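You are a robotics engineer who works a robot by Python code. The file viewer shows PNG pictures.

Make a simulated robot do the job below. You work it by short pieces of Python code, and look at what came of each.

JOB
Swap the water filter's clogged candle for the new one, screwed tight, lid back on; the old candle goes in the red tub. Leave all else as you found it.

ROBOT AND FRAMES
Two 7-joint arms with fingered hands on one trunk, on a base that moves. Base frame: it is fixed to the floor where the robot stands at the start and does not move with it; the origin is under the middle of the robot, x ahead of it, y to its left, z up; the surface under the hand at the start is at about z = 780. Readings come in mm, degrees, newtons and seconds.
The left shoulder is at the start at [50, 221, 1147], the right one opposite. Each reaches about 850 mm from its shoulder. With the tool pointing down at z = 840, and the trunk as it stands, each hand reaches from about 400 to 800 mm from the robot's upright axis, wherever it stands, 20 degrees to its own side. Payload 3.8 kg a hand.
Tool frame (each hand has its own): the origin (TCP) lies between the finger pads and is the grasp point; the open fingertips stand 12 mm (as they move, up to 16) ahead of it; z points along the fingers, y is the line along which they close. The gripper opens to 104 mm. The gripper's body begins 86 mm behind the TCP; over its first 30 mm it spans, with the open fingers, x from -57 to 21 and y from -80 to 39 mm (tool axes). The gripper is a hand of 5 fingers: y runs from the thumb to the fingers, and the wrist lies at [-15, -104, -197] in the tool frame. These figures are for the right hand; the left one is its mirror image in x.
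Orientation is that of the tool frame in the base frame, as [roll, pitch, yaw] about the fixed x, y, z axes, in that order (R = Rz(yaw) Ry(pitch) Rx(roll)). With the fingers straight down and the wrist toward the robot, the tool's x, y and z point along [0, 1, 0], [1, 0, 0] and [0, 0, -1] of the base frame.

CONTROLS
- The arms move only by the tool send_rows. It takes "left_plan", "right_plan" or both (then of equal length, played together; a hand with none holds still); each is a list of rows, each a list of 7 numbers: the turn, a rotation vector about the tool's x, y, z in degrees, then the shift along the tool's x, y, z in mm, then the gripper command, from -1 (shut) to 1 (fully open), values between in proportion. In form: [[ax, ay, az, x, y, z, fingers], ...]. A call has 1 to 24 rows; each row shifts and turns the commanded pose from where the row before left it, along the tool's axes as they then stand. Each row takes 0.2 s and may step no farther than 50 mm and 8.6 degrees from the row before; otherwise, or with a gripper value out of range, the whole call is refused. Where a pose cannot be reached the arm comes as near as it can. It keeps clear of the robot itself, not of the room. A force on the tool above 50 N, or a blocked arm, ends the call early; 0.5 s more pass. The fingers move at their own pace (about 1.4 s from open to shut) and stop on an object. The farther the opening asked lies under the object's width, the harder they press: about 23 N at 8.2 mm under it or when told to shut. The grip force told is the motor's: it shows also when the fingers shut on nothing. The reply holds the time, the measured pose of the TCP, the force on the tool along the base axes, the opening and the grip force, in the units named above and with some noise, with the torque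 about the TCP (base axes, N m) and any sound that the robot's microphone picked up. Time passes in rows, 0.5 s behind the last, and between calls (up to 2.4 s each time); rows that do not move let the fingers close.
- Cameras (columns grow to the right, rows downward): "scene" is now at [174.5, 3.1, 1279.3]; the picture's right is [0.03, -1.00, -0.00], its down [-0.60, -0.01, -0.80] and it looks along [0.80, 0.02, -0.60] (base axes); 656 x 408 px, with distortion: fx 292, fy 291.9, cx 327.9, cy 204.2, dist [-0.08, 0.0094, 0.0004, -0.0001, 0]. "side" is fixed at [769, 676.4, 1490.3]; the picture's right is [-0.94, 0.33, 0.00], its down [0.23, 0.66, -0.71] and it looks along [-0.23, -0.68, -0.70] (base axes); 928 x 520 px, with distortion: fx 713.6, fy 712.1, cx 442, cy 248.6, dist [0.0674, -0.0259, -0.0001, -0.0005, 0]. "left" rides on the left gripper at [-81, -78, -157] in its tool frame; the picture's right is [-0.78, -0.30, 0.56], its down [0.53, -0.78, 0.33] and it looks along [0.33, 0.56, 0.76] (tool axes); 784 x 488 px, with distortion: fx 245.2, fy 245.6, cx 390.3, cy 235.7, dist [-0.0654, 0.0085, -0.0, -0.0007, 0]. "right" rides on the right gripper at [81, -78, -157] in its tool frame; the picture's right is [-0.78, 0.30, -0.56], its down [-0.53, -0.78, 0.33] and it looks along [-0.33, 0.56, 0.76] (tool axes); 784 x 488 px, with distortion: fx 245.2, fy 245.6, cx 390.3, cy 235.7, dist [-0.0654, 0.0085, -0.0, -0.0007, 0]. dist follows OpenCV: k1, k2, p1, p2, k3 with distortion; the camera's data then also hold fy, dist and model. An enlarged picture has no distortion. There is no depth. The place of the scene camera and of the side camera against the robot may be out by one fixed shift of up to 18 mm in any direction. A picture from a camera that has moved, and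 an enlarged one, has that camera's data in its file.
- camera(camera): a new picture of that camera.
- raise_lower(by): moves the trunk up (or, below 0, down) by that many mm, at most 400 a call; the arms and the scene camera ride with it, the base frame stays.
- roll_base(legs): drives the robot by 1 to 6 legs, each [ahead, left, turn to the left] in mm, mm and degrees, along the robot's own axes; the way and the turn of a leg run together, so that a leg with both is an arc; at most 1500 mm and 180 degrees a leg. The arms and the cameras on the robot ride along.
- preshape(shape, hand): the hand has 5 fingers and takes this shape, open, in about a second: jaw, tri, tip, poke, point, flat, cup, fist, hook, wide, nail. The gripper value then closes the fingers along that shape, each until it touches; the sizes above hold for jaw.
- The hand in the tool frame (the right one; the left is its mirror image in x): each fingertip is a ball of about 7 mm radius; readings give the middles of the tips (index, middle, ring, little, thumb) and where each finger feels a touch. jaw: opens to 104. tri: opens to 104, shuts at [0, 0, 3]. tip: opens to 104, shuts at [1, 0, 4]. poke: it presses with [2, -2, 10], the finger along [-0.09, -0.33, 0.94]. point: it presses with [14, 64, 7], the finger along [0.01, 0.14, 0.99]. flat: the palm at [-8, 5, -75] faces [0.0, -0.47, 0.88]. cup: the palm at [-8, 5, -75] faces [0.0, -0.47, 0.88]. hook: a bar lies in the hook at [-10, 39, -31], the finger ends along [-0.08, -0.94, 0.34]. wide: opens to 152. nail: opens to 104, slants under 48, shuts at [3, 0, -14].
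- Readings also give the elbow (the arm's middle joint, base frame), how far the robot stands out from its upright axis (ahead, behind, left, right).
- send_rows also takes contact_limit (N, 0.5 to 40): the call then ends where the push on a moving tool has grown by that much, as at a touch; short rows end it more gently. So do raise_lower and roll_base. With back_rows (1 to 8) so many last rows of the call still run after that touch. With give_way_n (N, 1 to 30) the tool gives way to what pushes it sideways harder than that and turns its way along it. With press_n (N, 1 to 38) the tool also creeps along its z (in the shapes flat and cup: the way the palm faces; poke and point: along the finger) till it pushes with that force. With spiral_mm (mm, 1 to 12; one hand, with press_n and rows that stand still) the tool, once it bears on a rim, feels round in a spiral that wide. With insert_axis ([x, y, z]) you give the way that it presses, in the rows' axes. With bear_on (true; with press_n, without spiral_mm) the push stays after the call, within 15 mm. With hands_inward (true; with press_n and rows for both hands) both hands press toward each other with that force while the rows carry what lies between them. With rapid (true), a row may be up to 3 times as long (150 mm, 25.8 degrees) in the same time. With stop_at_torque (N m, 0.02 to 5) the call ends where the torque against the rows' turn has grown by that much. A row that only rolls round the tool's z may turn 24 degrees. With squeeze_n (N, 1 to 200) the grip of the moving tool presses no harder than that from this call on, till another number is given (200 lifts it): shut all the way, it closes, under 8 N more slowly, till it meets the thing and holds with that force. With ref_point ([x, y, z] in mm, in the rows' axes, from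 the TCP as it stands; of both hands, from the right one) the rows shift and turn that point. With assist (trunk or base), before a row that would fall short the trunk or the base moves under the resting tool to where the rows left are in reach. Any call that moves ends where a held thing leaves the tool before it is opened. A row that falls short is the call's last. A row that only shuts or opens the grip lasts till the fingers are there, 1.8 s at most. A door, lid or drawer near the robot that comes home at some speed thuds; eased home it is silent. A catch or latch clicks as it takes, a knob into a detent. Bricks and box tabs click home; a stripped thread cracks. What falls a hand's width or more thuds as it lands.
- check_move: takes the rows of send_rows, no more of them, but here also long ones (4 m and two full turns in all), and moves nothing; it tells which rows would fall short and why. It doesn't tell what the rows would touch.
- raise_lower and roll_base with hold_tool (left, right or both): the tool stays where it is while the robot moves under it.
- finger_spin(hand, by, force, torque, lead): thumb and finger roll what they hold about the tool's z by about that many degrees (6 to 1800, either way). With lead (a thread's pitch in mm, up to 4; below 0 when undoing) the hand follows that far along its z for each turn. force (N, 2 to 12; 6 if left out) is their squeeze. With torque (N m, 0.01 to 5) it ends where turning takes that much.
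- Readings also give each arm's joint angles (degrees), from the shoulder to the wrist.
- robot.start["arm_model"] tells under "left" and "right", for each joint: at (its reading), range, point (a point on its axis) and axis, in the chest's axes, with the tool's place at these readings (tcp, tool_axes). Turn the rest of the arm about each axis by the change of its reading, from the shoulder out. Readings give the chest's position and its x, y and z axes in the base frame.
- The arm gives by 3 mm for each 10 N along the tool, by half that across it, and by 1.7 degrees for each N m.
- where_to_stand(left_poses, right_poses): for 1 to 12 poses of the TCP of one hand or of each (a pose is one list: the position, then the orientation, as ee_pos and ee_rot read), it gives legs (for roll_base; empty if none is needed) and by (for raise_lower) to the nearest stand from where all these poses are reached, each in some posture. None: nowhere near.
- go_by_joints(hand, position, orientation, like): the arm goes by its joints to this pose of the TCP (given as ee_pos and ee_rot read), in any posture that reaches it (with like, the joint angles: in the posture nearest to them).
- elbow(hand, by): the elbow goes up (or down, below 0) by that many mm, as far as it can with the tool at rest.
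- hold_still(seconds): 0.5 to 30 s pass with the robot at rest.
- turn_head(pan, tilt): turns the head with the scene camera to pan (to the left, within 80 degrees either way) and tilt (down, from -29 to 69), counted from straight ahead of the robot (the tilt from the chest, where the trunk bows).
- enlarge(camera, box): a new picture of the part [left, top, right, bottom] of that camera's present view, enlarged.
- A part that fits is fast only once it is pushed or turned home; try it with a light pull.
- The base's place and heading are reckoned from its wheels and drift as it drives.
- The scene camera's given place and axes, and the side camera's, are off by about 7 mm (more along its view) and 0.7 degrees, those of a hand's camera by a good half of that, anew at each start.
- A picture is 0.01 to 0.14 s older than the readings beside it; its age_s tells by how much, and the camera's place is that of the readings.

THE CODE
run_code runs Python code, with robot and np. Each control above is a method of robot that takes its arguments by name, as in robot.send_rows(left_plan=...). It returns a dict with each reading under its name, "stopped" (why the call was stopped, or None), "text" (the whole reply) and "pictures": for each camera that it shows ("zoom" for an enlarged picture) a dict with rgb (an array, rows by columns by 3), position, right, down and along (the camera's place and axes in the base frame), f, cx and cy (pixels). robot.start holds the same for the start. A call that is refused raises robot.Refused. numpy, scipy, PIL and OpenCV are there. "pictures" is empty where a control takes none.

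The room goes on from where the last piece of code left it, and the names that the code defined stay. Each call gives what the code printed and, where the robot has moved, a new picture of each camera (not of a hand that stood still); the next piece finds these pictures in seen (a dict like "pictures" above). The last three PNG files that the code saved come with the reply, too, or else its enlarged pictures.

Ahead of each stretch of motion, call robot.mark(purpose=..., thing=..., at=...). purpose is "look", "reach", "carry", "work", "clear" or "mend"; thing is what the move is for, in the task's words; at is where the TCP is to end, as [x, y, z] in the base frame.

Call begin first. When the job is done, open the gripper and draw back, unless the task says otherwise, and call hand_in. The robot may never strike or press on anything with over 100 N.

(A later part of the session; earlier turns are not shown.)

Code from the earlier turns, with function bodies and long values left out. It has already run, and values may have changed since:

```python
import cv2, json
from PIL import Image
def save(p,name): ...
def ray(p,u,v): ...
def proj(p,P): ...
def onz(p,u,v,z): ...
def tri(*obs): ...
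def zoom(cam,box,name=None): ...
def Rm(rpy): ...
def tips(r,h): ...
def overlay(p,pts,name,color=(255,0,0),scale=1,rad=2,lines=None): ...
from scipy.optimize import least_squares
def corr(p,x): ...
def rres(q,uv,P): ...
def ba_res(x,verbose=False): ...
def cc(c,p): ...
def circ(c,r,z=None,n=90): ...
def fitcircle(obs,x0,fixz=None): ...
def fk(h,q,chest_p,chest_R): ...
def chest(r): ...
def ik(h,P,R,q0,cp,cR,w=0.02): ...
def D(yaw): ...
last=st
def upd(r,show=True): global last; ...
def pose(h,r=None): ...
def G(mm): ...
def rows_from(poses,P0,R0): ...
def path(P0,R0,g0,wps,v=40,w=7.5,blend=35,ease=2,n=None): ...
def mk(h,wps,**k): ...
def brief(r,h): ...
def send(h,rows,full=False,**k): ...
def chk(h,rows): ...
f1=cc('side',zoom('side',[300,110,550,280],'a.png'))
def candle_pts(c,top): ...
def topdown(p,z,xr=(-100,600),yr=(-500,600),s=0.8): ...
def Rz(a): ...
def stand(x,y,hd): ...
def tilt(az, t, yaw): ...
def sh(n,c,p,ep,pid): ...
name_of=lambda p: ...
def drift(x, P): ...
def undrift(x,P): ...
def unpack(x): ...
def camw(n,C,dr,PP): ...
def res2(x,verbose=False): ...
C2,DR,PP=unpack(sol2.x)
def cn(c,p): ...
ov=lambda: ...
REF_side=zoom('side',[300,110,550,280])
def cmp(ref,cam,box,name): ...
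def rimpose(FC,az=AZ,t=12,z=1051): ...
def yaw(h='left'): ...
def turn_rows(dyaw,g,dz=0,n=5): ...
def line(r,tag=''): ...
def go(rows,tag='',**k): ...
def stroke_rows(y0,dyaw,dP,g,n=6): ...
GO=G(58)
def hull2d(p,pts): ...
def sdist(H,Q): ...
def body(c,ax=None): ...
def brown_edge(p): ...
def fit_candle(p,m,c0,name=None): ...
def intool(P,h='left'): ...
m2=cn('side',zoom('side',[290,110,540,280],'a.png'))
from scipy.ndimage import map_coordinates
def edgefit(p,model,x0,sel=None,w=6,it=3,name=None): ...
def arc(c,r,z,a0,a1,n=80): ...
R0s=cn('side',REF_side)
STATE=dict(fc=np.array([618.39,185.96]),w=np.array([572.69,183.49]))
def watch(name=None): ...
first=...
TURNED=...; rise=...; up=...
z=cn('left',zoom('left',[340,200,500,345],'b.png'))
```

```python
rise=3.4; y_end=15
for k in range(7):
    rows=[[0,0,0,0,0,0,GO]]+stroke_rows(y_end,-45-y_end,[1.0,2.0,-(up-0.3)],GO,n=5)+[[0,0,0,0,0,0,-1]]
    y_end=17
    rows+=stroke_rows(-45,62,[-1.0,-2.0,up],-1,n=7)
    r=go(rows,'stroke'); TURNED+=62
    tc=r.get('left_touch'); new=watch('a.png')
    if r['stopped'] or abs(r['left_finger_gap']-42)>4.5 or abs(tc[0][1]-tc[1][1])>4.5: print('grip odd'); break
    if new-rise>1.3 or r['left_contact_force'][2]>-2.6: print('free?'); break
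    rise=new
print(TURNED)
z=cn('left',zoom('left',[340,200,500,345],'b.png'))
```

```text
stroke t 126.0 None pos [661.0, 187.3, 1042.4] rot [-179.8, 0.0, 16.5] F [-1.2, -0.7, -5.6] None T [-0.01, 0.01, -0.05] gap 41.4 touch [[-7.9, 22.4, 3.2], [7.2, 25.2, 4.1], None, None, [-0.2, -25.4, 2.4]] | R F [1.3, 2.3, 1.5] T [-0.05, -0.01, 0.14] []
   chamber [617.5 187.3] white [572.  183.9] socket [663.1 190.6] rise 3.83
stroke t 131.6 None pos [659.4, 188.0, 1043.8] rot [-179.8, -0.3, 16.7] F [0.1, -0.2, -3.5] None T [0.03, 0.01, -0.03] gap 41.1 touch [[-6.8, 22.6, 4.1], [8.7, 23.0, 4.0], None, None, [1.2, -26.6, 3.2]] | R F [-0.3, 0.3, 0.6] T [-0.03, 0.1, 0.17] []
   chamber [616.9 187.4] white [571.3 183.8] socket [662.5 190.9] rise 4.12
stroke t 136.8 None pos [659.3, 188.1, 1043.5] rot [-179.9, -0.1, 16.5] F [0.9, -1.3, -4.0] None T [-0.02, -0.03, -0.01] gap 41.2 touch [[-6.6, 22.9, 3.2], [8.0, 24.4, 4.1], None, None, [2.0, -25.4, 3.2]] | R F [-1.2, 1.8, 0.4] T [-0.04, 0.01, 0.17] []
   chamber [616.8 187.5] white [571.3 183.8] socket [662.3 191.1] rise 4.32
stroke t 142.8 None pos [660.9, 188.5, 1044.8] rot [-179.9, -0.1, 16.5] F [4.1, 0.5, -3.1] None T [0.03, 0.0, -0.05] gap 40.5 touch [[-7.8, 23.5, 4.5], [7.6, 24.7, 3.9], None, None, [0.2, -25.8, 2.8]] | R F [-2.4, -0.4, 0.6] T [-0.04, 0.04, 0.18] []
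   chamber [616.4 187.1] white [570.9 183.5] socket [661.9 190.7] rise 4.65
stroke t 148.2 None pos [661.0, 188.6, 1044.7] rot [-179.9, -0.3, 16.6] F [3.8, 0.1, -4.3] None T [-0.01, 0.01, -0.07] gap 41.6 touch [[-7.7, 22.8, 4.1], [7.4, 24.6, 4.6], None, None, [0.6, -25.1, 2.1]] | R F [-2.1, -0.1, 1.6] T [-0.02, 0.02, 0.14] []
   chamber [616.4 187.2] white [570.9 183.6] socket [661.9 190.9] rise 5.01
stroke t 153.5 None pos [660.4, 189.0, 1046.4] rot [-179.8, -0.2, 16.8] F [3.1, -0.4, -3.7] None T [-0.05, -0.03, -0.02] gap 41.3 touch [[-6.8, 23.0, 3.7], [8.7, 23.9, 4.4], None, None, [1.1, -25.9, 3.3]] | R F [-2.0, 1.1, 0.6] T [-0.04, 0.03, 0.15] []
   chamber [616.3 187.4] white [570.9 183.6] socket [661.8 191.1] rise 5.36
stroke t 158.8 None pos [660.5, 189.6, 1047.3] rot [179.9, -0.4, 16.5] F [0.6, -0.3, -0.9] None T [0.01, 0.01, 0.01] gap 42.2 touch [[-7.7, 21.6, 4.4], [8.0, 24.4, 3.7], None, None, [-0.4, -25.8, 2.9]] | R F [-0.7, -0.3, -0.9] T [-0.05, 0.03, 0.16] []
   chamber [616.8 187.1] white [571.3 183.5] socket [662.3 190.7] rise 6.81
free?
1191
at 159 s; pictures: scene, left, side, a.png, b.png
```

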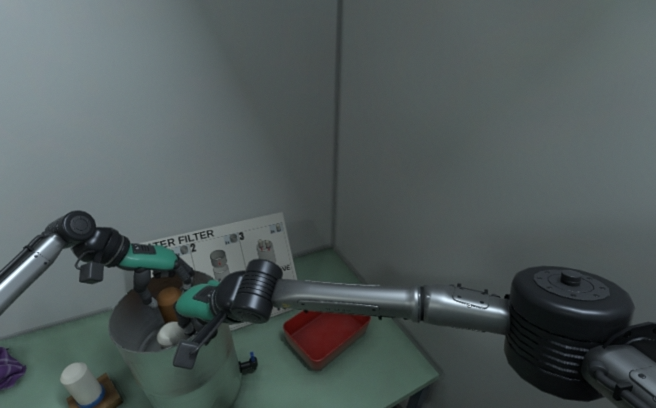

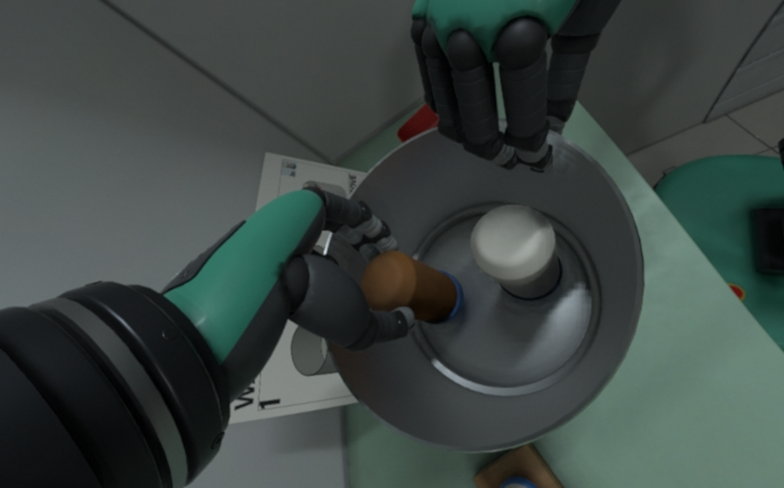

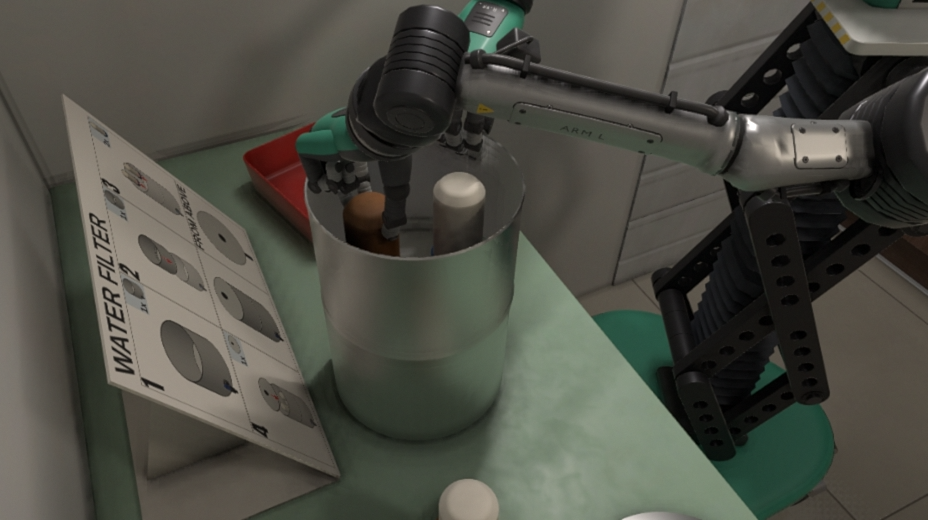

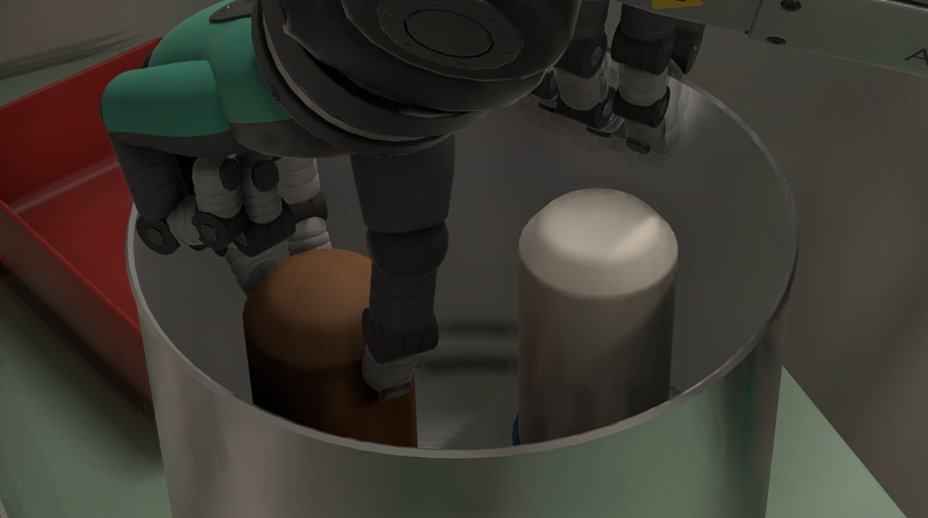

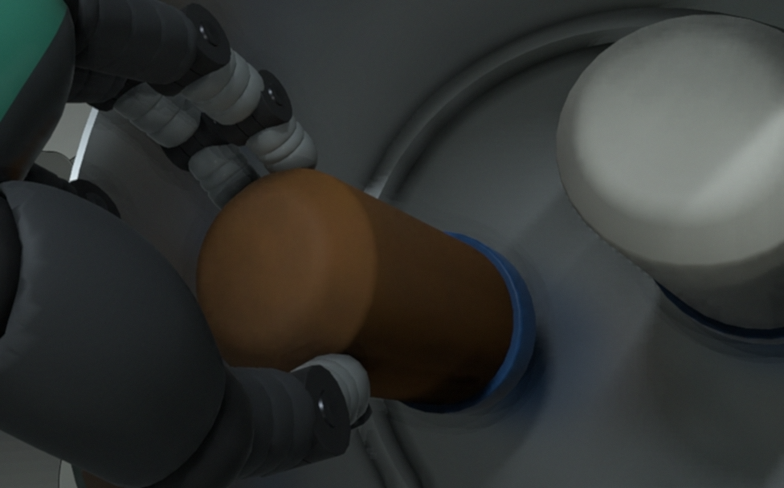

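```python
ALIGNED=z; FREE=pose('left'); FREE_touch=last['left_touch']; print(last['left_fingertips'])
TUB=undrift(DR,[654,-152,785.]); print(TUB)
P0,R0=pose('left')
rows,ps=mk('left',[([P0[0]-1,P0[1],1120],D(18),-1),([P0[0]-4,P0[1]-2,1200],D(28),-1)],v=30,blend=20)
t=robot.check_move(left_plan=rows)['text']; print(t)
if 'every row is in reach' in t:
    robot.mark(purpose="carry",thing="old candle",at=[625,-150,885])
    r=go([[0,0,0,0,0,-4,-1]]*5,'lift',contact_limit=5,squeeze_n=23)
    if not r['stopped']:
        rows,ps=mk('left',[([P0[0]-1,P0[1],1120],D(18),-1),([P0[0]-4,P0[1]-2,1200],D(28),-1)],v=30,blend=20)
        r=go(rows,'up'); print(r['left_joint angles'])
        s1=cn('side',zoom('side',[290,40,540,280],'a.png'))
        s2=cn('left',zoom('left',[340,200,560,420],'b.png'))
        s3=cn('right',zoom('right',[330,20,560,270],'c.png'))
```

```text
[[-9.4, 27.0, 3.4], [10.1, 28.1, 3.5], [25.1, -5.5, -65.5], [36.6, -5.6, -69.6], [0.0, -31.3, 2.9]]
[ 651.4 -157.9  785. ]
every row is in reach
left fingertips at the last pose, as now bent (base frame): [[661.0, 158.0, 1197.0], [677.0, 166.0, 1197.0], [676.0, 203.0, 1266.0], [686.0, 209.0, 1271.0], [642.0, 214.0, 1198.0]]
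lift t 160.2 None pos [660.4, 189.3, 1069.4] rot [179.8, -0.3, 16.3] F [-0.1, -0.9, -1.7] None T [0.03, -0.03, 0.01] gap 38.6 touch [[-8.4, 21.6, 4.3], [7.5, 23.2, 4.0], None, None, [1.6, -26.7, 3.1]] | R F [0.5, -0.1, -0.4] T [-0.06, 0.05, 0.14] []
up t 162.1 None pos [655.3, 185.2, 1198.6] rot [-179.8, 0.0, 28.2] F [-0.6, 0.1, -2.6] None T [-0.03, -0.01, 0.0] gap 38.6 touch [[-7.9, 23.5, 4.4], [7.2, 23.8, 3.6], None, None, [1.3, -25.5, 2.9]] | R F [-0.9, 0.1, 0.5] T [-0.07, 0.05, 0.13] []
[46.7, 51.5, -20.2, 89.3, 75.3, -85.5, -22.5]
at 162 s; pictures: scene, left, side, a.png, b.png, c.png
```

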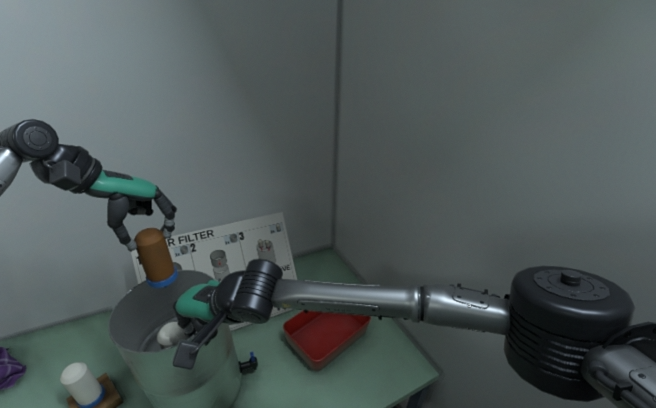

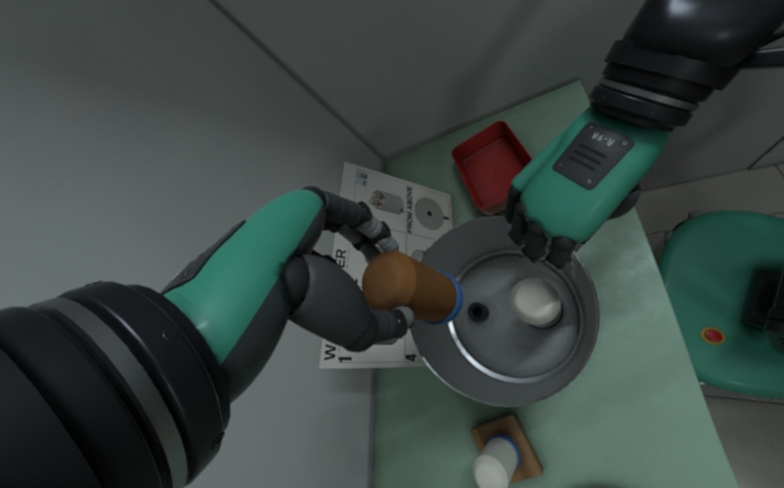

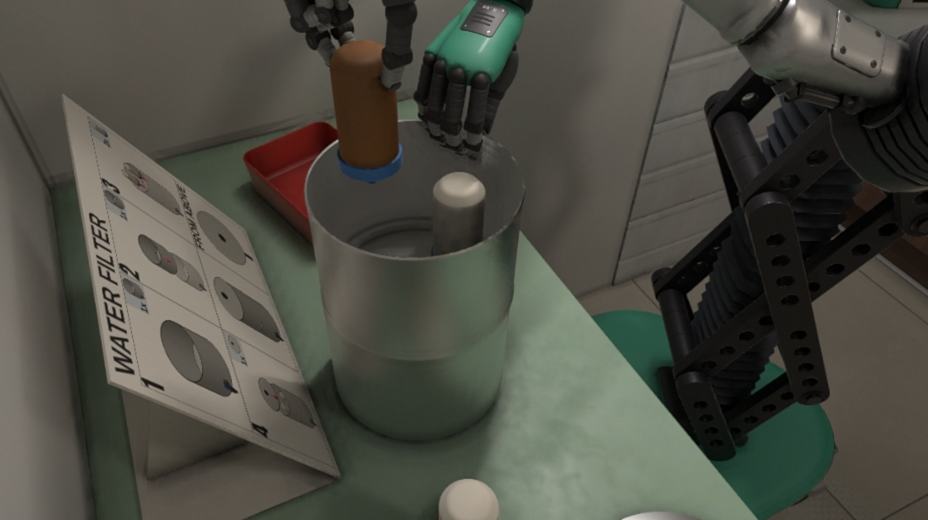

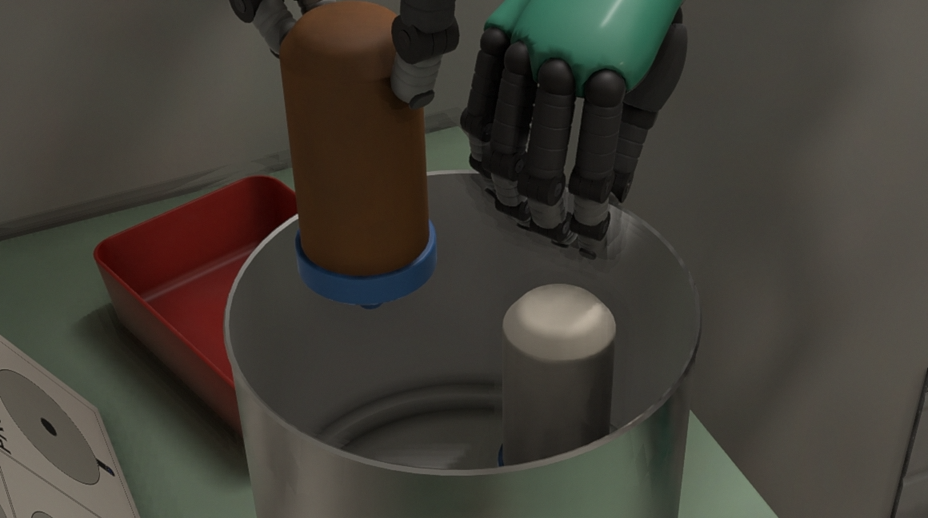

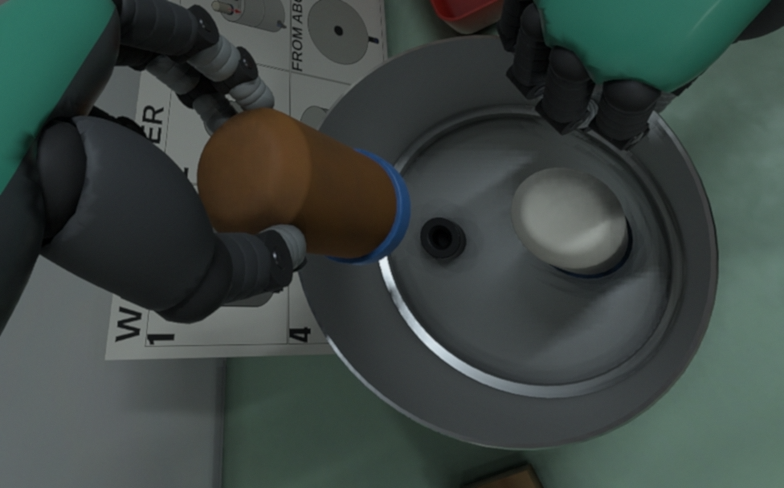

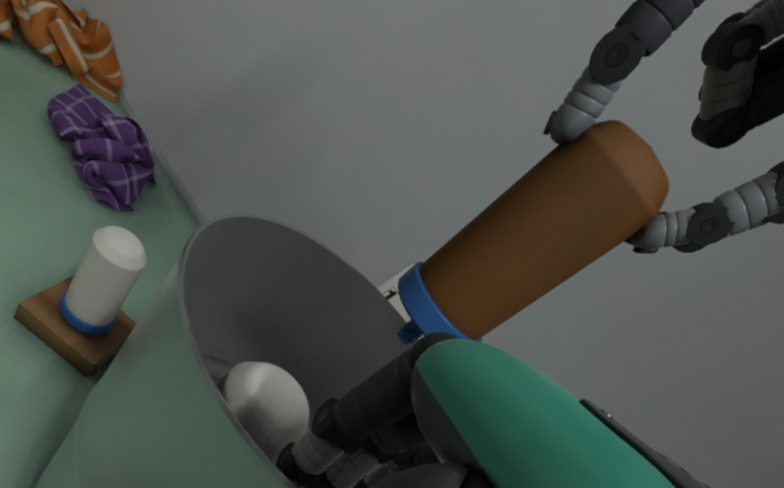

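```python
def bright(p,name,k=2.0): Image.fromarray(np.clip(p['rgb']*k,0,255).astype(np.uint8)).save(name)
P0,R0=pose('left'); LIFT=(P0,R0)
u1=cn('left',zoom('left',[455,295,505,330])); bright(u1,'a.png',2.2)
u2=cn('side',zoom('side',[325,130,425,195])); bright(u2,'b.png',1.6)
u3=cn('scene',zoom('scene',[120,215,200,305])); bright(u3,'c.png',1.8)
```

```text
at 162 s; pictures: a.png, b.png, c.png
```

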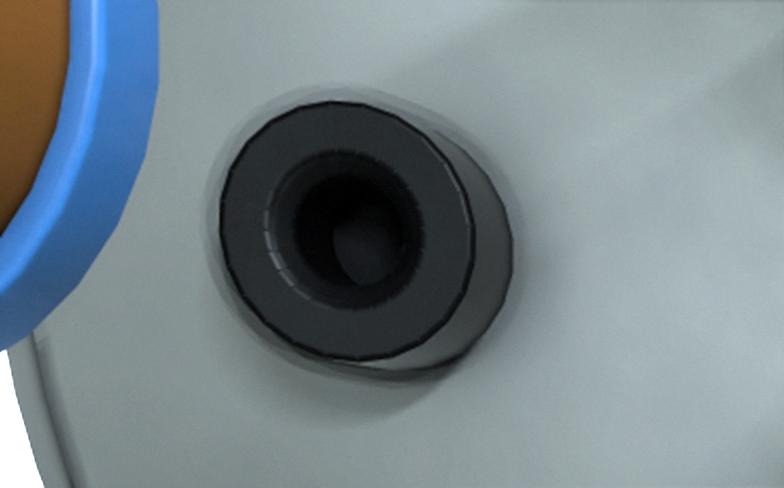

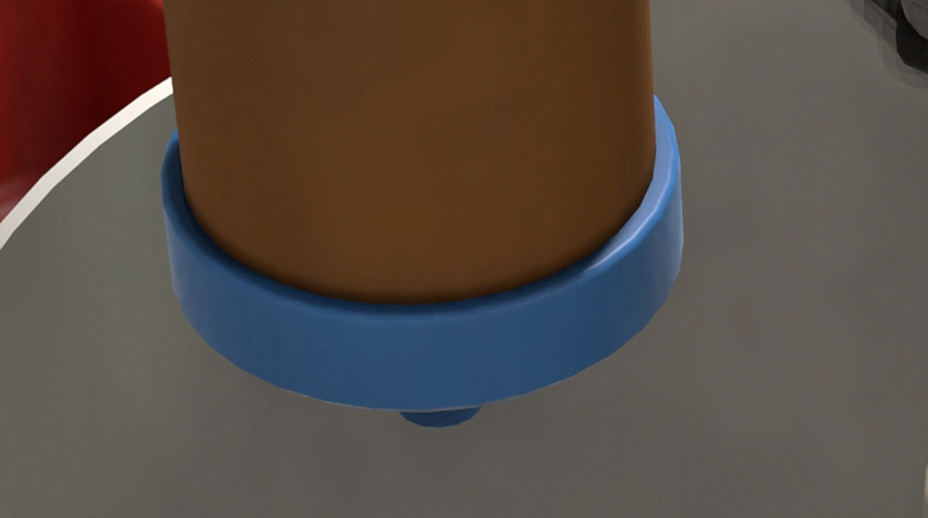

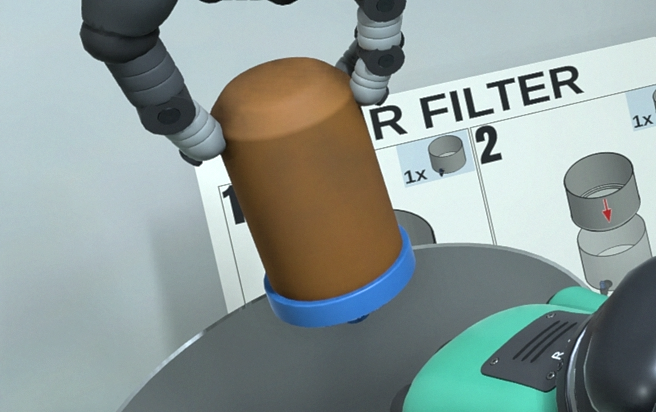

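```python
for zt in(940,946):
    c=onz(u1,346,230,zt); print('socket',c,'outer',np.linalg.norm(onz(u1,220,230,zt)-onz(u1,474,230,zt)),'mouth',np.linalg.norm(onz(u1,266,230,zt)-onz(u1,426,230,zt)),'bore',np.linalg.norm(onz(u1,294,230,zt)-onz(u1,408,230,zt)))
col=edgefit(u2,lambda x:arc(x,27.5,x[2],0,150),[657,188,1104],w=40,it=1); 
def near_axis(p,u,v,c):
    o,d=ray(p,u,v); t=((np.array(c[:2])-o[:2])@d[:2])/(d[:2]@d[:2]); return o+t*d
c0=np.array([657.5,188.5])
e=(u2['position'][:2]-c0); e/=np.linalg.norm(e)
print('collar low',near_axis(u2,428,410,c0+27.5*e),'collar top',near_axis(u2,425,312,c0+27.5*e),'stem end',near_axis(u2,440,427,c0+4.5*e),'collar w',519*((np.r_[c0,1108]-u2['position'])@u2['along'])/u2['f'],'stem w',86*((np.r_[c0,1085]-u2['position'])@u2['along'])/u2['f'])
cp,cR=chest(last); qL=np.array(last['left_joint angles']); FCc=STATE['fc']
def clear_filter(P,r):
    dh=np.linalg.norm(P[:2]-FCc)-101; dz=P[2]-1067
    return (np.hypot(max(dh,0),max(dz,0)) if (dh>0 or dz>0) else max(dh,dz))-r
def armclear(q):
    P,R,J=fk('left',q,cp,cR); el,wr=J[3],J[5]
    cs=[clear_filter(el+(wr-el)*s,45) for s in np.linspace(0,1,8)]+[clear_filter(wr,70),clear_filter(P+R@[15,-55,-130],50),clear_filter(P+R@[-81,-78,-157],32),clear_filter(P+R@[15,10,-60],55)]
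    return min(cs)
np.set_printoptions(precision=0,suppress=True)
for az,t,yw in[(-35,35,10),(-35,35,30),(-35,35,50),(-30,40,20),(-30,40,40),(-40,35,20),(-25,35,30),(-35,28,30)]:
    R=tilt(az,t,yw); u=np.array([np.cos(np.radians(az)),np.sin(np.radians(az)),0])
    tip=TUB+52*u+[0,0,4]; P=tip-R[:,2]*113
    q,e=ik('left',P,R,qL,cp,cR,w=.01); print(az,t,yw,P,q,round(e,1),'clear',round(armclear(q)),'elbow',fk('left',q,cp,cR)[2][3])
np.set_printoptions(precision=1,suppress=True)
```

```text
socket [661.  188.1 940. ] outer 29.406930144533206 mouth 18.52533819119271 bore 13.176956965288284
socket [659.3 188.5 946. ] outer 28.976010362886086 mouth 18.253873789806587 bore 12.9838660377299
collar low [ 664.8  215.  1102.5] collar top [ 664.3  215.2 1115.5] stem end [ 658.6  192.9 1081.6] collar w 56.560000027962296 stem w 9.614573020321693
-35 35 10 [ 641. -151.  882.] [  38.   -4.  -18.   32.   84.  -25. -113.] 0.0 clear 14 elbow [ 312.  185. 1149.]
-35 35 30 [ 641. -151.  882.] [ 41.   6. -59.  39.  55.   5. -28.] 0.0 clear 36 elbow [ 328.  218. 1149.]
-35 35 50 [ 641. -151.  882.] [ 29. -10. -14.  40.  50.   2. -54.] 0.0 clear 68 elbow [ 265.  176. 1122.]
-30 40 20 [ 634. -148.  876.] [ 43.   8. -67.  39.  47.   9. -25.] 0.0 clear 32 elbow [ 332.  225. 1151.]
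-30 40 40 [ 634. -148.  876.] [ 31.  -1. -38.  39.  52.  10. -44.] 0.0 clear 61 elbow [ 286.  204. 1122.]
-40 35 20 [ 642. -150.  882.] [ 52.   8. -88.  33.  42.  13.   7.] 0.0 clear 14 elbow [ 356.  213. 1181.]
-25 35 30 [ 640. -152.  882.] [ 33.  -3. -30.  41.  41.  -4. -49.] 0.0 clear 55 elbow [ 291.  196. 1128.]
-35 28 30 [ 651. -157.  889.] [ 42.  -0. -41.  35.  64.  -9. -52.] 0.0 clear 41 elbow [ 323.  193. 1155.]
at 162 s; pictures: none, as the robot has not moved
```

```python
ua=np.array([np.cos(np.radians(-68.5)),np.sin(np.radians(-68.5)),0]); va=np.array([-ua[1],ua[0],0])
def tubclear(P,r):
    d=P-TUB; a,b=abs(d@ua)-101,abs(d@va)-73
    s=np.hypot(max(a,0),max(b,0)) if max(a,b)>0 else max(a,b)
    return min(np.hypot(s,max(P[2]-843,0)),P[2]-786)-r
HP=[([-9,40,4],8),([9,40,4],8),([9,52,-7],9),([10,60,-35],10),([-9,58,-35],10),([0,-42,3],8),([0,-48,-17],9),([0,-48,-45],12),([23,13,-30],10),([37,4,-37],10),([36,-8,-62],9),([45,10,-85],15),([-81,-78,-157],32),([15,-104,-197],70),([15,-55,-130],50)]
out=[]
for az in(-90,-68,-50,-35,-20):
  for t in(30,40,50):
    for yw in(0,30,60,90,120,150):
        R=tilt(az,t,yw); u=np.array([np.cos(np.radians(az)),np.sin(np.radians(az)),0])
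        tip=TUB+46*u+[0,0,max(4,27.5*np.sin(np.radians(t))-21*np.cos(np.radians(t)))]; P=tip-R[:,2]*117
        q,e=ik('left',P,R,np.array([30,0,-20,50,20,-35,-10.]),cp,cR,w=.02)
        tc=min(tubclear(P+R@np.array(a,float),r) for a,r in HP)
        if e<1 and abs(q[5])>18 and armclear(q)>30 and tc>8: print(az,t,yw,P.round(),q.round(),'filter',round(armclear(q)),'tub',round(tc))
```

```text
-90 30 90 [ 651. -145.  890.] [ 38. -13.  -4.  38. -11. -31.  47.] filter 61 tub 41
-90 30 120 [ 651. -145.  890.] [ 57. -14. -28.  12.  -6. -41.  96.] filter 104 tub 32
-90 40 120 [ 651. -129.  879.] [ 40. -13.  -5.  35. -13. -41.  80.] filter 57 tub 14
-68 30 90 [ 647. -146.  890.] [ 31. -19.   2.  44. -38. -24.  60.] filter 87 tub 42
-68 30 120 [ 647. -146.  890.] [ 44. -14. -25.  30. -30. -47. 108.] filter 128 tub 42
-68 40 120 [ 640. -131.  879.] [ 30. -16.  -8.  45. -42. -36. 102.] filter 98 tub 29
-68 40 150 [ 640. -131.  879.] [ 44. -15. -18.  29. -23. -53. 127.] filter 114 tub 27
-68 50 120 [ 635. -117.  868.] [ 23. -20.   6.  49. -46. -20.  96.] filter 74 tub 11
-50 30 90 [ 643. -148.  890.] [ 32. -11. -25.  42. -51. -32.  94.] filter 115 tub 36
-50 30 120 [ 643. -148.  890.] [ 48. -16. -41.  21. -34. -49. 124.] filter 140 tub 42
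-50 40 120 [ 633. -135.  879.] [ 34. -11. -35.  38. -50. -46. 132.] filter 121 tub 29
-50 40 150 [ 633. -135.  879.] [ 48. -18. -36.  19. -29. -54. 148.] filter 124 tub 34
-50 50 90 [ 623. -124.  868.] [ 22. -17.  -1.  38.  31.  21.  -6.] filter 98 tub 9
-50 50 120 [ 623. -124.  868.] [ 24. -20.  -5.  41.  85.  30. -32.] filter 107 tub 13
-50 50 150 [ 623. -124.  868.] [ 32. -14. -26.  39. -46. -50. 151.] filter 110 tub 14
-35 30 90 [ 641. -151.  890.] [ 38.  -9. -42.  36. -52. -40. 107.] filter 137 tub 33
-35 40 90 [ 627. -141.  879.] [ 27. -20.  -6.  36.  66.  29. -49.] filter 135 tub 17
-35 50 30 [ 616. -133.  868.] [ 29.   1. -37.  36.   9.  25.  -9.] filter 36 tub 8
-20 30 0 [ 640. -154.  890.] [ 42.  -5. -22.  34.  53. -31. -89.] filter 39 tub 54
-20 30 60 [ 640. -154.  890.] [ 32.  -8. -30.  42. -58. -23.  70.] filter 112 tub 41
-20 30 90 [ 640. -154.  890.] [ 45. -14. -56.  22. -47. -46. 114.] filter 158 tub 31
-20 40 60 [ 624. -148.  879.] [ 37.  -0. -64.  40. -67. -36. 110.] filter 120 tub 19
at 162 s; pictures: none, as the robot has not moved
```

```python
az,tt,yw=-62,36,105
RT=tilt(az,tt,yw); u=np.array([np.cos(np.radians(az)),np.sin(np.radians(az)),0])
PT=TUB+50*u+[0,0,3]-RT[:,2]*117; print(PT)
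PL,RL=pose('left'); PRr,RRr=pose('right')
lp=path(PL,RL,-1,[([645,30,1208],D(68),-1),(PT+[2,18,150],tilt(az,22,97),-1),(PT+[0,0,22],RT,-1)],v=36,w=7.5,blend=45)
PARK=np.array([628,-215,1290.]); g=G(34)
rp=[(PRr,RRr,g)]+path(PRr,RRr,g,[(PRr-RRr[:,2]*55,RRr,g),([545,10,1200],tilt(30,6,112),g),(PARK,D(88),g)],v=42,w=7.5,blend=25,ease=1.5)
lp=[(PL,RL,-1)]*6+lp; rp+= [rp[-1]]*(len(lp)-len(rp)); print(len(lp))
qL=np.array(last['left_joint angles']); qR=np.array(last['right_joint angles'])
def blobs(h,q):
    P,R,J=fk(h,q,cp,cR); s=1 if h=='left' else -1
    b=[(J[3]+(J[5]-J[3])*a,45) for a in np.linspace(0,1,7)]+[(J[5],65),(P+R@[15*s,-55,-130],50),(P+R@[-81*s,-78,-157],32),(P+R@[15*s,5,-55],55),(P,40)]
    if h=='left': b+=[(P+R@[0,0,60],28),(P+R@[0,0,100],28)]
    return b,J[3]
for (a,Ra,_),(b,Rb,_) in zip(lp,rp):
    qL,e1_=ik('left',a,Ra,qL,cp,cR,w=.05); qR,e2_=ik('right',b,Rb,qR,cp,cR,w=.05)
    bl,el=blobs('left',qL); br,er=blobs('right',qR)
    print(a.round(),qL.round(),'filt',round(armclear(qL)),round(clear_filter(a+Ra[:,2]*96,0)-28),'arms',round(min(np.linalg.norm(p-q_)-r1-r2 for p,r1 in bl for q_,r2 in br)),'Relbow',er.round(),round(e1_+e2_,1))
rowsL=rows_from(lp,PL,RL); rowsR=rows_from(rp,PRr,RRr)
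print(robot.check_move(left_plan=rowsL,right_plan=rowsR)['text'])
```

```text
[ 642.6 -141.3  882.7]
24
[ 655.  185. 1199.] [ 47.  51. -20.  89.  75. -85. -22.] filt 137 8 arms 51 Relbow [ 230. -224. 1277.] 0.0
[ 655.  185. 1199.] [ 47.  51. -20.  89.  75. -85. -22.] filt 137 8 arms 55 Relbow [ 230. -229. 1284.] 0.0
[ 655.  185. 1199.] [ 47.  51. -20.  89.  75. -85. -22.] filt 137 8 arms 57 Relbow [ 229. -241. 1300.] 0.0
[ 655.  185. 1199.] [ 47.  51. -20.  89.  75. -85. -22.] filt 137 8 arms 64 Relbow [ 224. -256. 1316.] 0.0
[ 655.  185. 1199.] [ 47.  51. -20.  89.  75. -85. -22.] filt 137 8 arms 82 Relbow [ 219. -270. 1332.] 0.0
[ 655.  185. 1199.] [ 47.  51. -20.  89.  75. -85. -22.] filt 137 8 arms 100 Relbow [ 213. -281. 1347.] 0.0
[ 655.  178. 1199.] [ 47.  51. -21.  90.  74. -85. -20.] filt 137 8 arms 115 Relbow [ 207. -290. 1360.] 0.0
[ 653.  157. 1200.] [ 48.  49. -23.  93.  69. -84. -11.] filt 138 9 arms 119 Relbow [ 202. -297. 1367.] 0.0
[ 652.  129. 1202.] [ 49.  46. -25.  95.  61. -84.  -0.] filt 140 11 arms 97 Relbow [ 198. -301. 1374.] 0.0
[ 650.  101. 1204.] [ 52.  42. -29.  96.  54. -86.  10.] filt 142 13 arms 78 Relbow [ 196. -303. 1381.] 0.0
[ 648.   73. 1205.] [ 54.  38. -32.  96.  47. -88.  20.] filt 144 18 arms 65 Relbow [ 197. -301. 1388.] 0.0
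[ 646.   45. 1204.] [ 56.  33. -35.  95.  40. -91.  29.] filt 145 32 arms 59 Relbow [ 200. -295. 1395.] 0.0
[ 645.   20. 1192.] [ 56.  30. -38.  94.  34. -91.  37.] filt 139 49 arms 70 Relbow [ 206. -286. 1403.] 0.0
[ 645.   -4. 1170.] [ 54.  27. -39.  93.  29. -88.  44.] filt 124 72 arms 82 Relbow [ 209. -281. 1406.] 0.0
[ 645.  -26. 1144.] [ 51.  24. -41.  91.  23. -84.  50.] filt 110 100 arms 93 Relbow [ 209. -281. 1406.] 0.0
[ 645.  -49. 1118.] [ 49.  21. -42.  89.  18. -81.  57.] filt 101 127 arms 78 Relbow [ 209. -281. 1406.] 0.0
[ 645.  -72. 1092.] [ 47.  18. -44.  85.  12. -77.  64.] filt 100 155 arms 65 Relbow [ 209. -281. 1406.] 0.0
[ 645.  -95. 1065.] [ 45.  14. -46.  81.   6. -74.  72.] filt 105 182 arms 59 Relbow [ 209. -281. 1406.] 0.0
[ 644. -113. 1038.] [ 44.  10. -47.  75.  -0. -70.  80.] filt 113 205 arms 65 Relbow [ 209. -281. 1406.] 0.0
[ 644. -126. 1007.] [ 42.   8. -48.  71.  -5. -64.  87.] filt 108 222 arms 85 Relbow [ 209. -281. 1406.] 0.0
[ 644. -132.  973.] [ 40.   6. -48.  66. -10. -58.  94.] filt 100 234 arms 113 Relbow [ 209. -281. 1406.] 0.0
[ 643. -136.  939.] [ 38.   4. -49.  59. -16. -51. 103.] filt 97 243 arms 144 Relbow [ 209. -281. 1406.] 0.0
[ 643. -140.  913.] [ 37.   2. -49.  53. -22. -45. 111.] filt 100 250 arms 168 Relbow [ 209. -281. 1406.] 0.0
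[ 643. -141.  905.] [ 37.   1. -49.  50. -24. -43. 114.] filt 101 253 arms 176 Relbow [ 209. -281. 1406.] 0.0
every row is in reach
left fingertips at the last pose, as now bent (base frame): [[672.0, -141.0, 909.0], [669.0, -126.0, 899.0], [617.0, -87.0, 943.0], [612.0, -76.0, 939.0], [616.0, -149.0, 897.0]]
right fingertips at the last pose, as now bent (base frame): [[631.0, -209.0, 1287.0], [628.0, -226.0, 1286.0], [632.0, -243.0, 1290.0], [635.0, -259.0, 1302.0], [616.0, -215.0, 1287.0]]
at 162 s; pictures: scene, side
```

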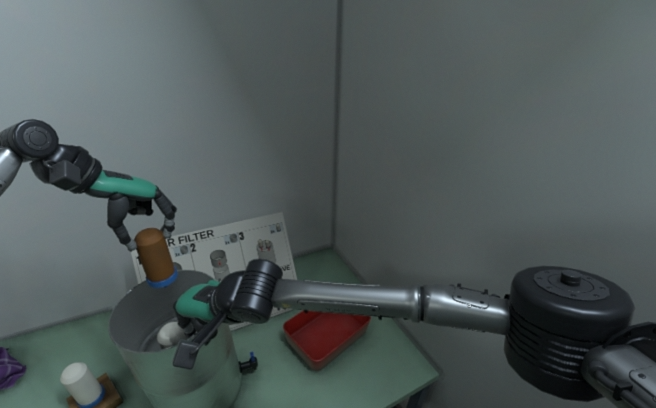

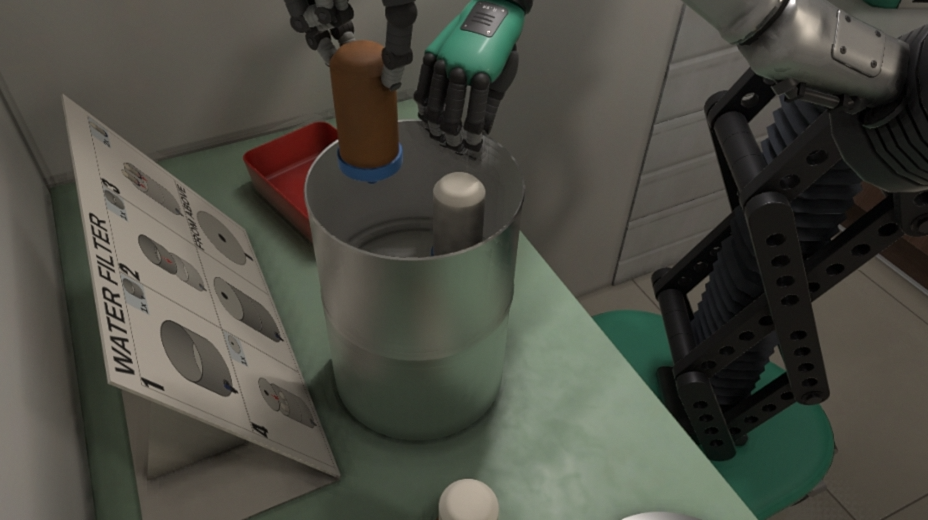

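```python
lp=path(PL,RL,-1,[([645,30,1216],D(68),-1),(PT+[2,18,150],tilt(az,22,97),-1),(PT+[0,0,22],RT,-1)],v=36,w=7.5,blend=45)
rp=path(PRr,RRr,g,[(PRr-RRr[:,2]*55,RRr,g),([545,10,1200],tilt(30,6,112),g),(PARK,D(88),g)],v=42,w=7.5,blend=25,ease=1.5)
lp=[(PL,RL,-1)]*(min(6,24-len(lp)))+lp; rp+=[rp[-1]]*(len(lp)-len(rp)); print(len(lp))
rowsL=rows_from(lp,PL,RL); rowsR=rows_from(rp,PRr,RRr)
robot.mark(purpose="clear",thing="water filter's upper chamber",at=PARK.tolist())
r=send('right',[[0,0,0,0,0,0,g]])
if abs(r['right_finger_gap']-34)<5:
    robot.mark(purpose="carry",thing="old candle",at=PT.tolist())
    r=upd(robot.send_rows(left_plan=rowsL,right_plan=rowsR))
    z=cn('left',zoom('left',[300,150,600,420],'a.png'))
    z2_=cn('scene',zoom('scene',[250,250,400,385],'b.png'))
```

```text
24
right t 163.5 stop None pos [537.0, 130.1, 1051.3] rot [168.2, 0.1, 130.5] F [0.7, 0.7, -0.1] T [-0.02, 0.03, 0.01] gap 33.5 grip 0.1 q [74.1, 5.5, -94.5, 81.7, -124.8, 35.7, -153.8]
time: 169.3
left_ee_pos: [642.7, -138.1, 905.8]
left_ee_rot: [170.9, 34.6, 102.2]
left_contact_force: [0.7, 0.7, -2.1]
left_wrist_torque: [0.07, 0.02, -0.01]
left_finger_gap: 38.1
left_gripper_force: 23.4
left_shape: tri
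left_fingertips: [[-8.5, 25.8, 4.2], [7.8, 28.1, 4.0], [25.5, -3.8, -66.0], [36.6, -5.6, -69.6], [-0.4, -30.4, 3.1]]
left_touch: [[-7.8, 22.2, 3.9], [6.7, 23.1, 4.2], -, -, [-0.1, -26.1, 3.0]]
left_joint angles: [37.2, 2.2, -50.3, 51.7, -22.6, -44.4, 113.8]
left_elbow: [310.7, 208.3, 1138.6]
right_ee_pos: [622.5, -216.5, 1289.7]
right_ee_rot: [179.8, -0.1, 87.9]
right_contact_force: [-1.0, -0.3, 0.4]
right_wrist_torque: [0.02, -0.01, -0.03]
right_finger_gap: 33.7
right_gripper_force: 0.1
right_shape: jaw
right_fingertips: [[5.4, 24.2, 3.6], [-11.0, 24.0, 3.5], [-27.8, 25.3, -0.2], [-43.5, 26.9, -11.9], [-0.1, -25.0, 2.3]]
right_joint angles: [98.5, 19.4, -80.9, 57.7, -101.6, 68.9, -160.3]
right_elbow: [204.2, -290.2, 1404.1]
left joints allow a turn about the tool's z of: [90.0, -50.0]
right joints allow a turn about the tool's z of: [70.0, 0.0]
trunk travel left (down, up): [-429.0, 28.0]
robot x, y, heading: [40.6, 86.7, -22.3]
stands out: [717.0, 357.0, 337.0, 363.0]
chest position: [16.1, 100.7, 1359.7]
chest axes: [[0.9251, -0.3797, -0.0031], [0.3797, 0.9251, 0.0], [0.0029, -0.0012, 1.0]]
head pan, tilt: [1.5, 28.8]
at 169 s; pictures: scene, right, left, side, a.png, b.png
```

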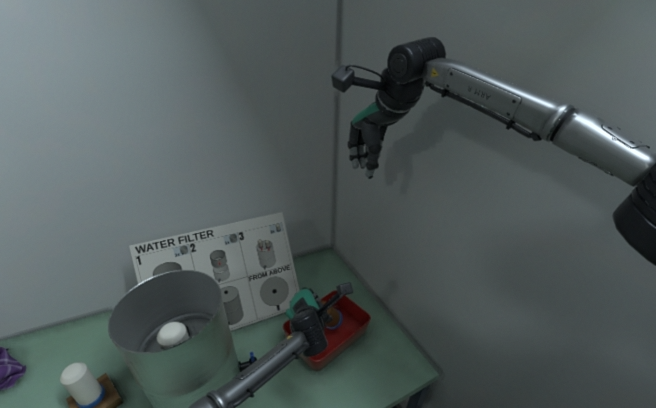

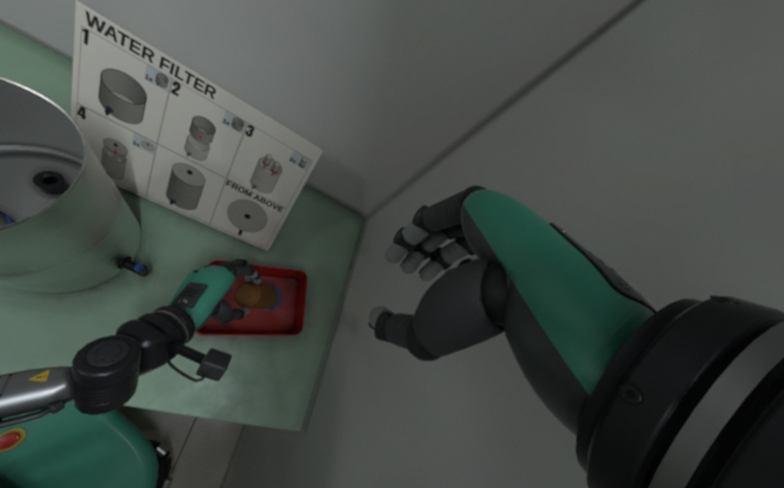

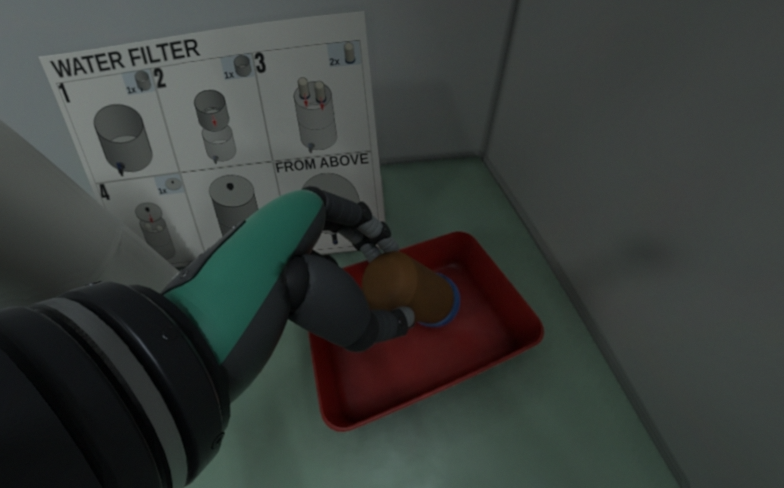

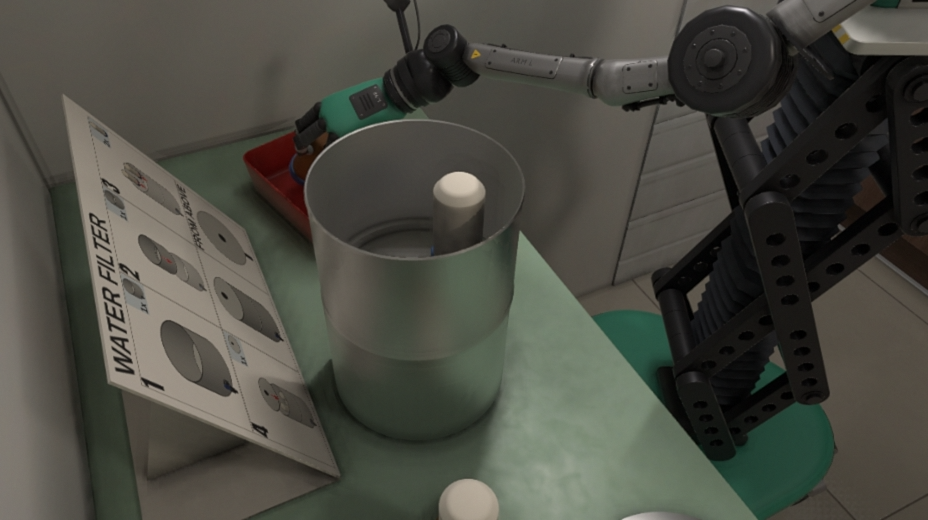

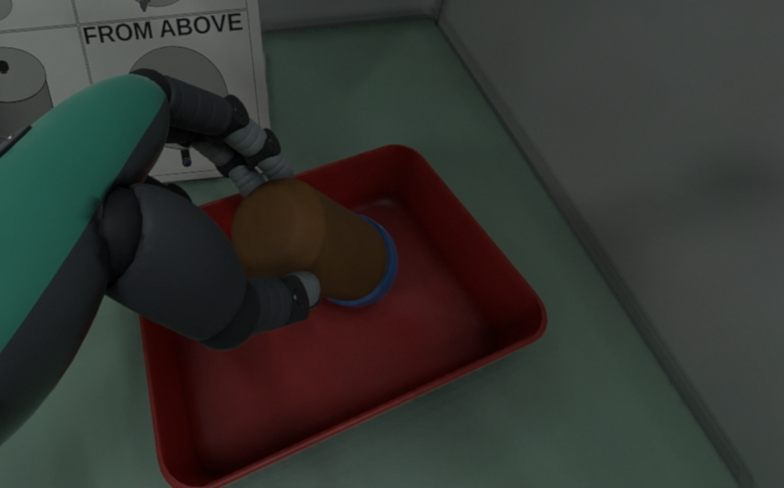

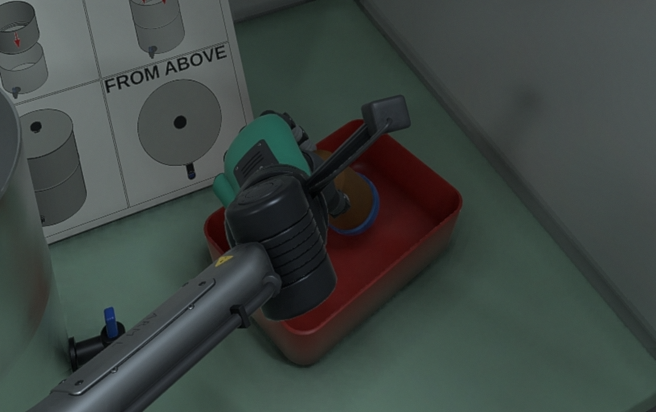

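```python
P0,R0=pose('left'); dz=R0.T@np.array([0,0,-1.])
r=go([[0,0,0,*(dz*5),-1]]*3+[[0,0,0,*(dz*3),-1]]*7,'down',contact_limit=3)
print(r['left_joint angles'])
if r['stopped'] and r['left_ee_pos'][2]<893:
    robot.mark(purpose="clear",thing="old candle",at=r['left_ee_pos'])
    r=go([[0,0,0,0,0,0,G(64)]],'open'); print(r['text'].splitlines()[-3:])
z=cn('left',zoom('left',[300,150,600,420],'a.png'))
z=cn('right',zoom('right',[170,230,330,350],'b.png'))
```

```text
down t 171.3 stopped in row 7 (left hand): the force on the tool changed by as much as was asked; the commanded pose now lies on the row's line, as far along as the tool got pos [642.8, -139.3, 883.3] rot [170.7, 34.8, 102.2] F [0.2, 1.0, -1.0] None T [-0.02, -0.01, 0.01] gap 37.8 touch [[-7.8, 21.9, 4.2], [6.6, 24.0, 4.1], None, None, [0.6, -25.9, 2.9]] | R F [0.4, 0.6, 0.0] T [0.03, 0.03, 0.01] []
[38.1, -0.7, -50.4, 43.9, -26.6, -40.1, 118.2]
open t 172.8 None pos [643.0, -139.3, 882.9] rot [170.7, 34.7, 102.2] F [0.1, -0.7, -0.5] [-0.05, 0.15, -0.04] T [-0.02, -0.02, 0.0] gap 64.0 touch None | R F [-0.4, 0.6, -0.2] T [0.0, 0.02, 0.0] []
['chest position: [15.8, 100.8, 1359.7]', 'chest axes: [[0.9251, -0.3797, -0.0029], [0.3797, 0.9251, 0.0], [0.0026, -0.0011, 1.0]]', 'head pan, tilt: [1.5, 28.8]']
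at 173 s; pictures: scene, left, side, a.png, b.png
```

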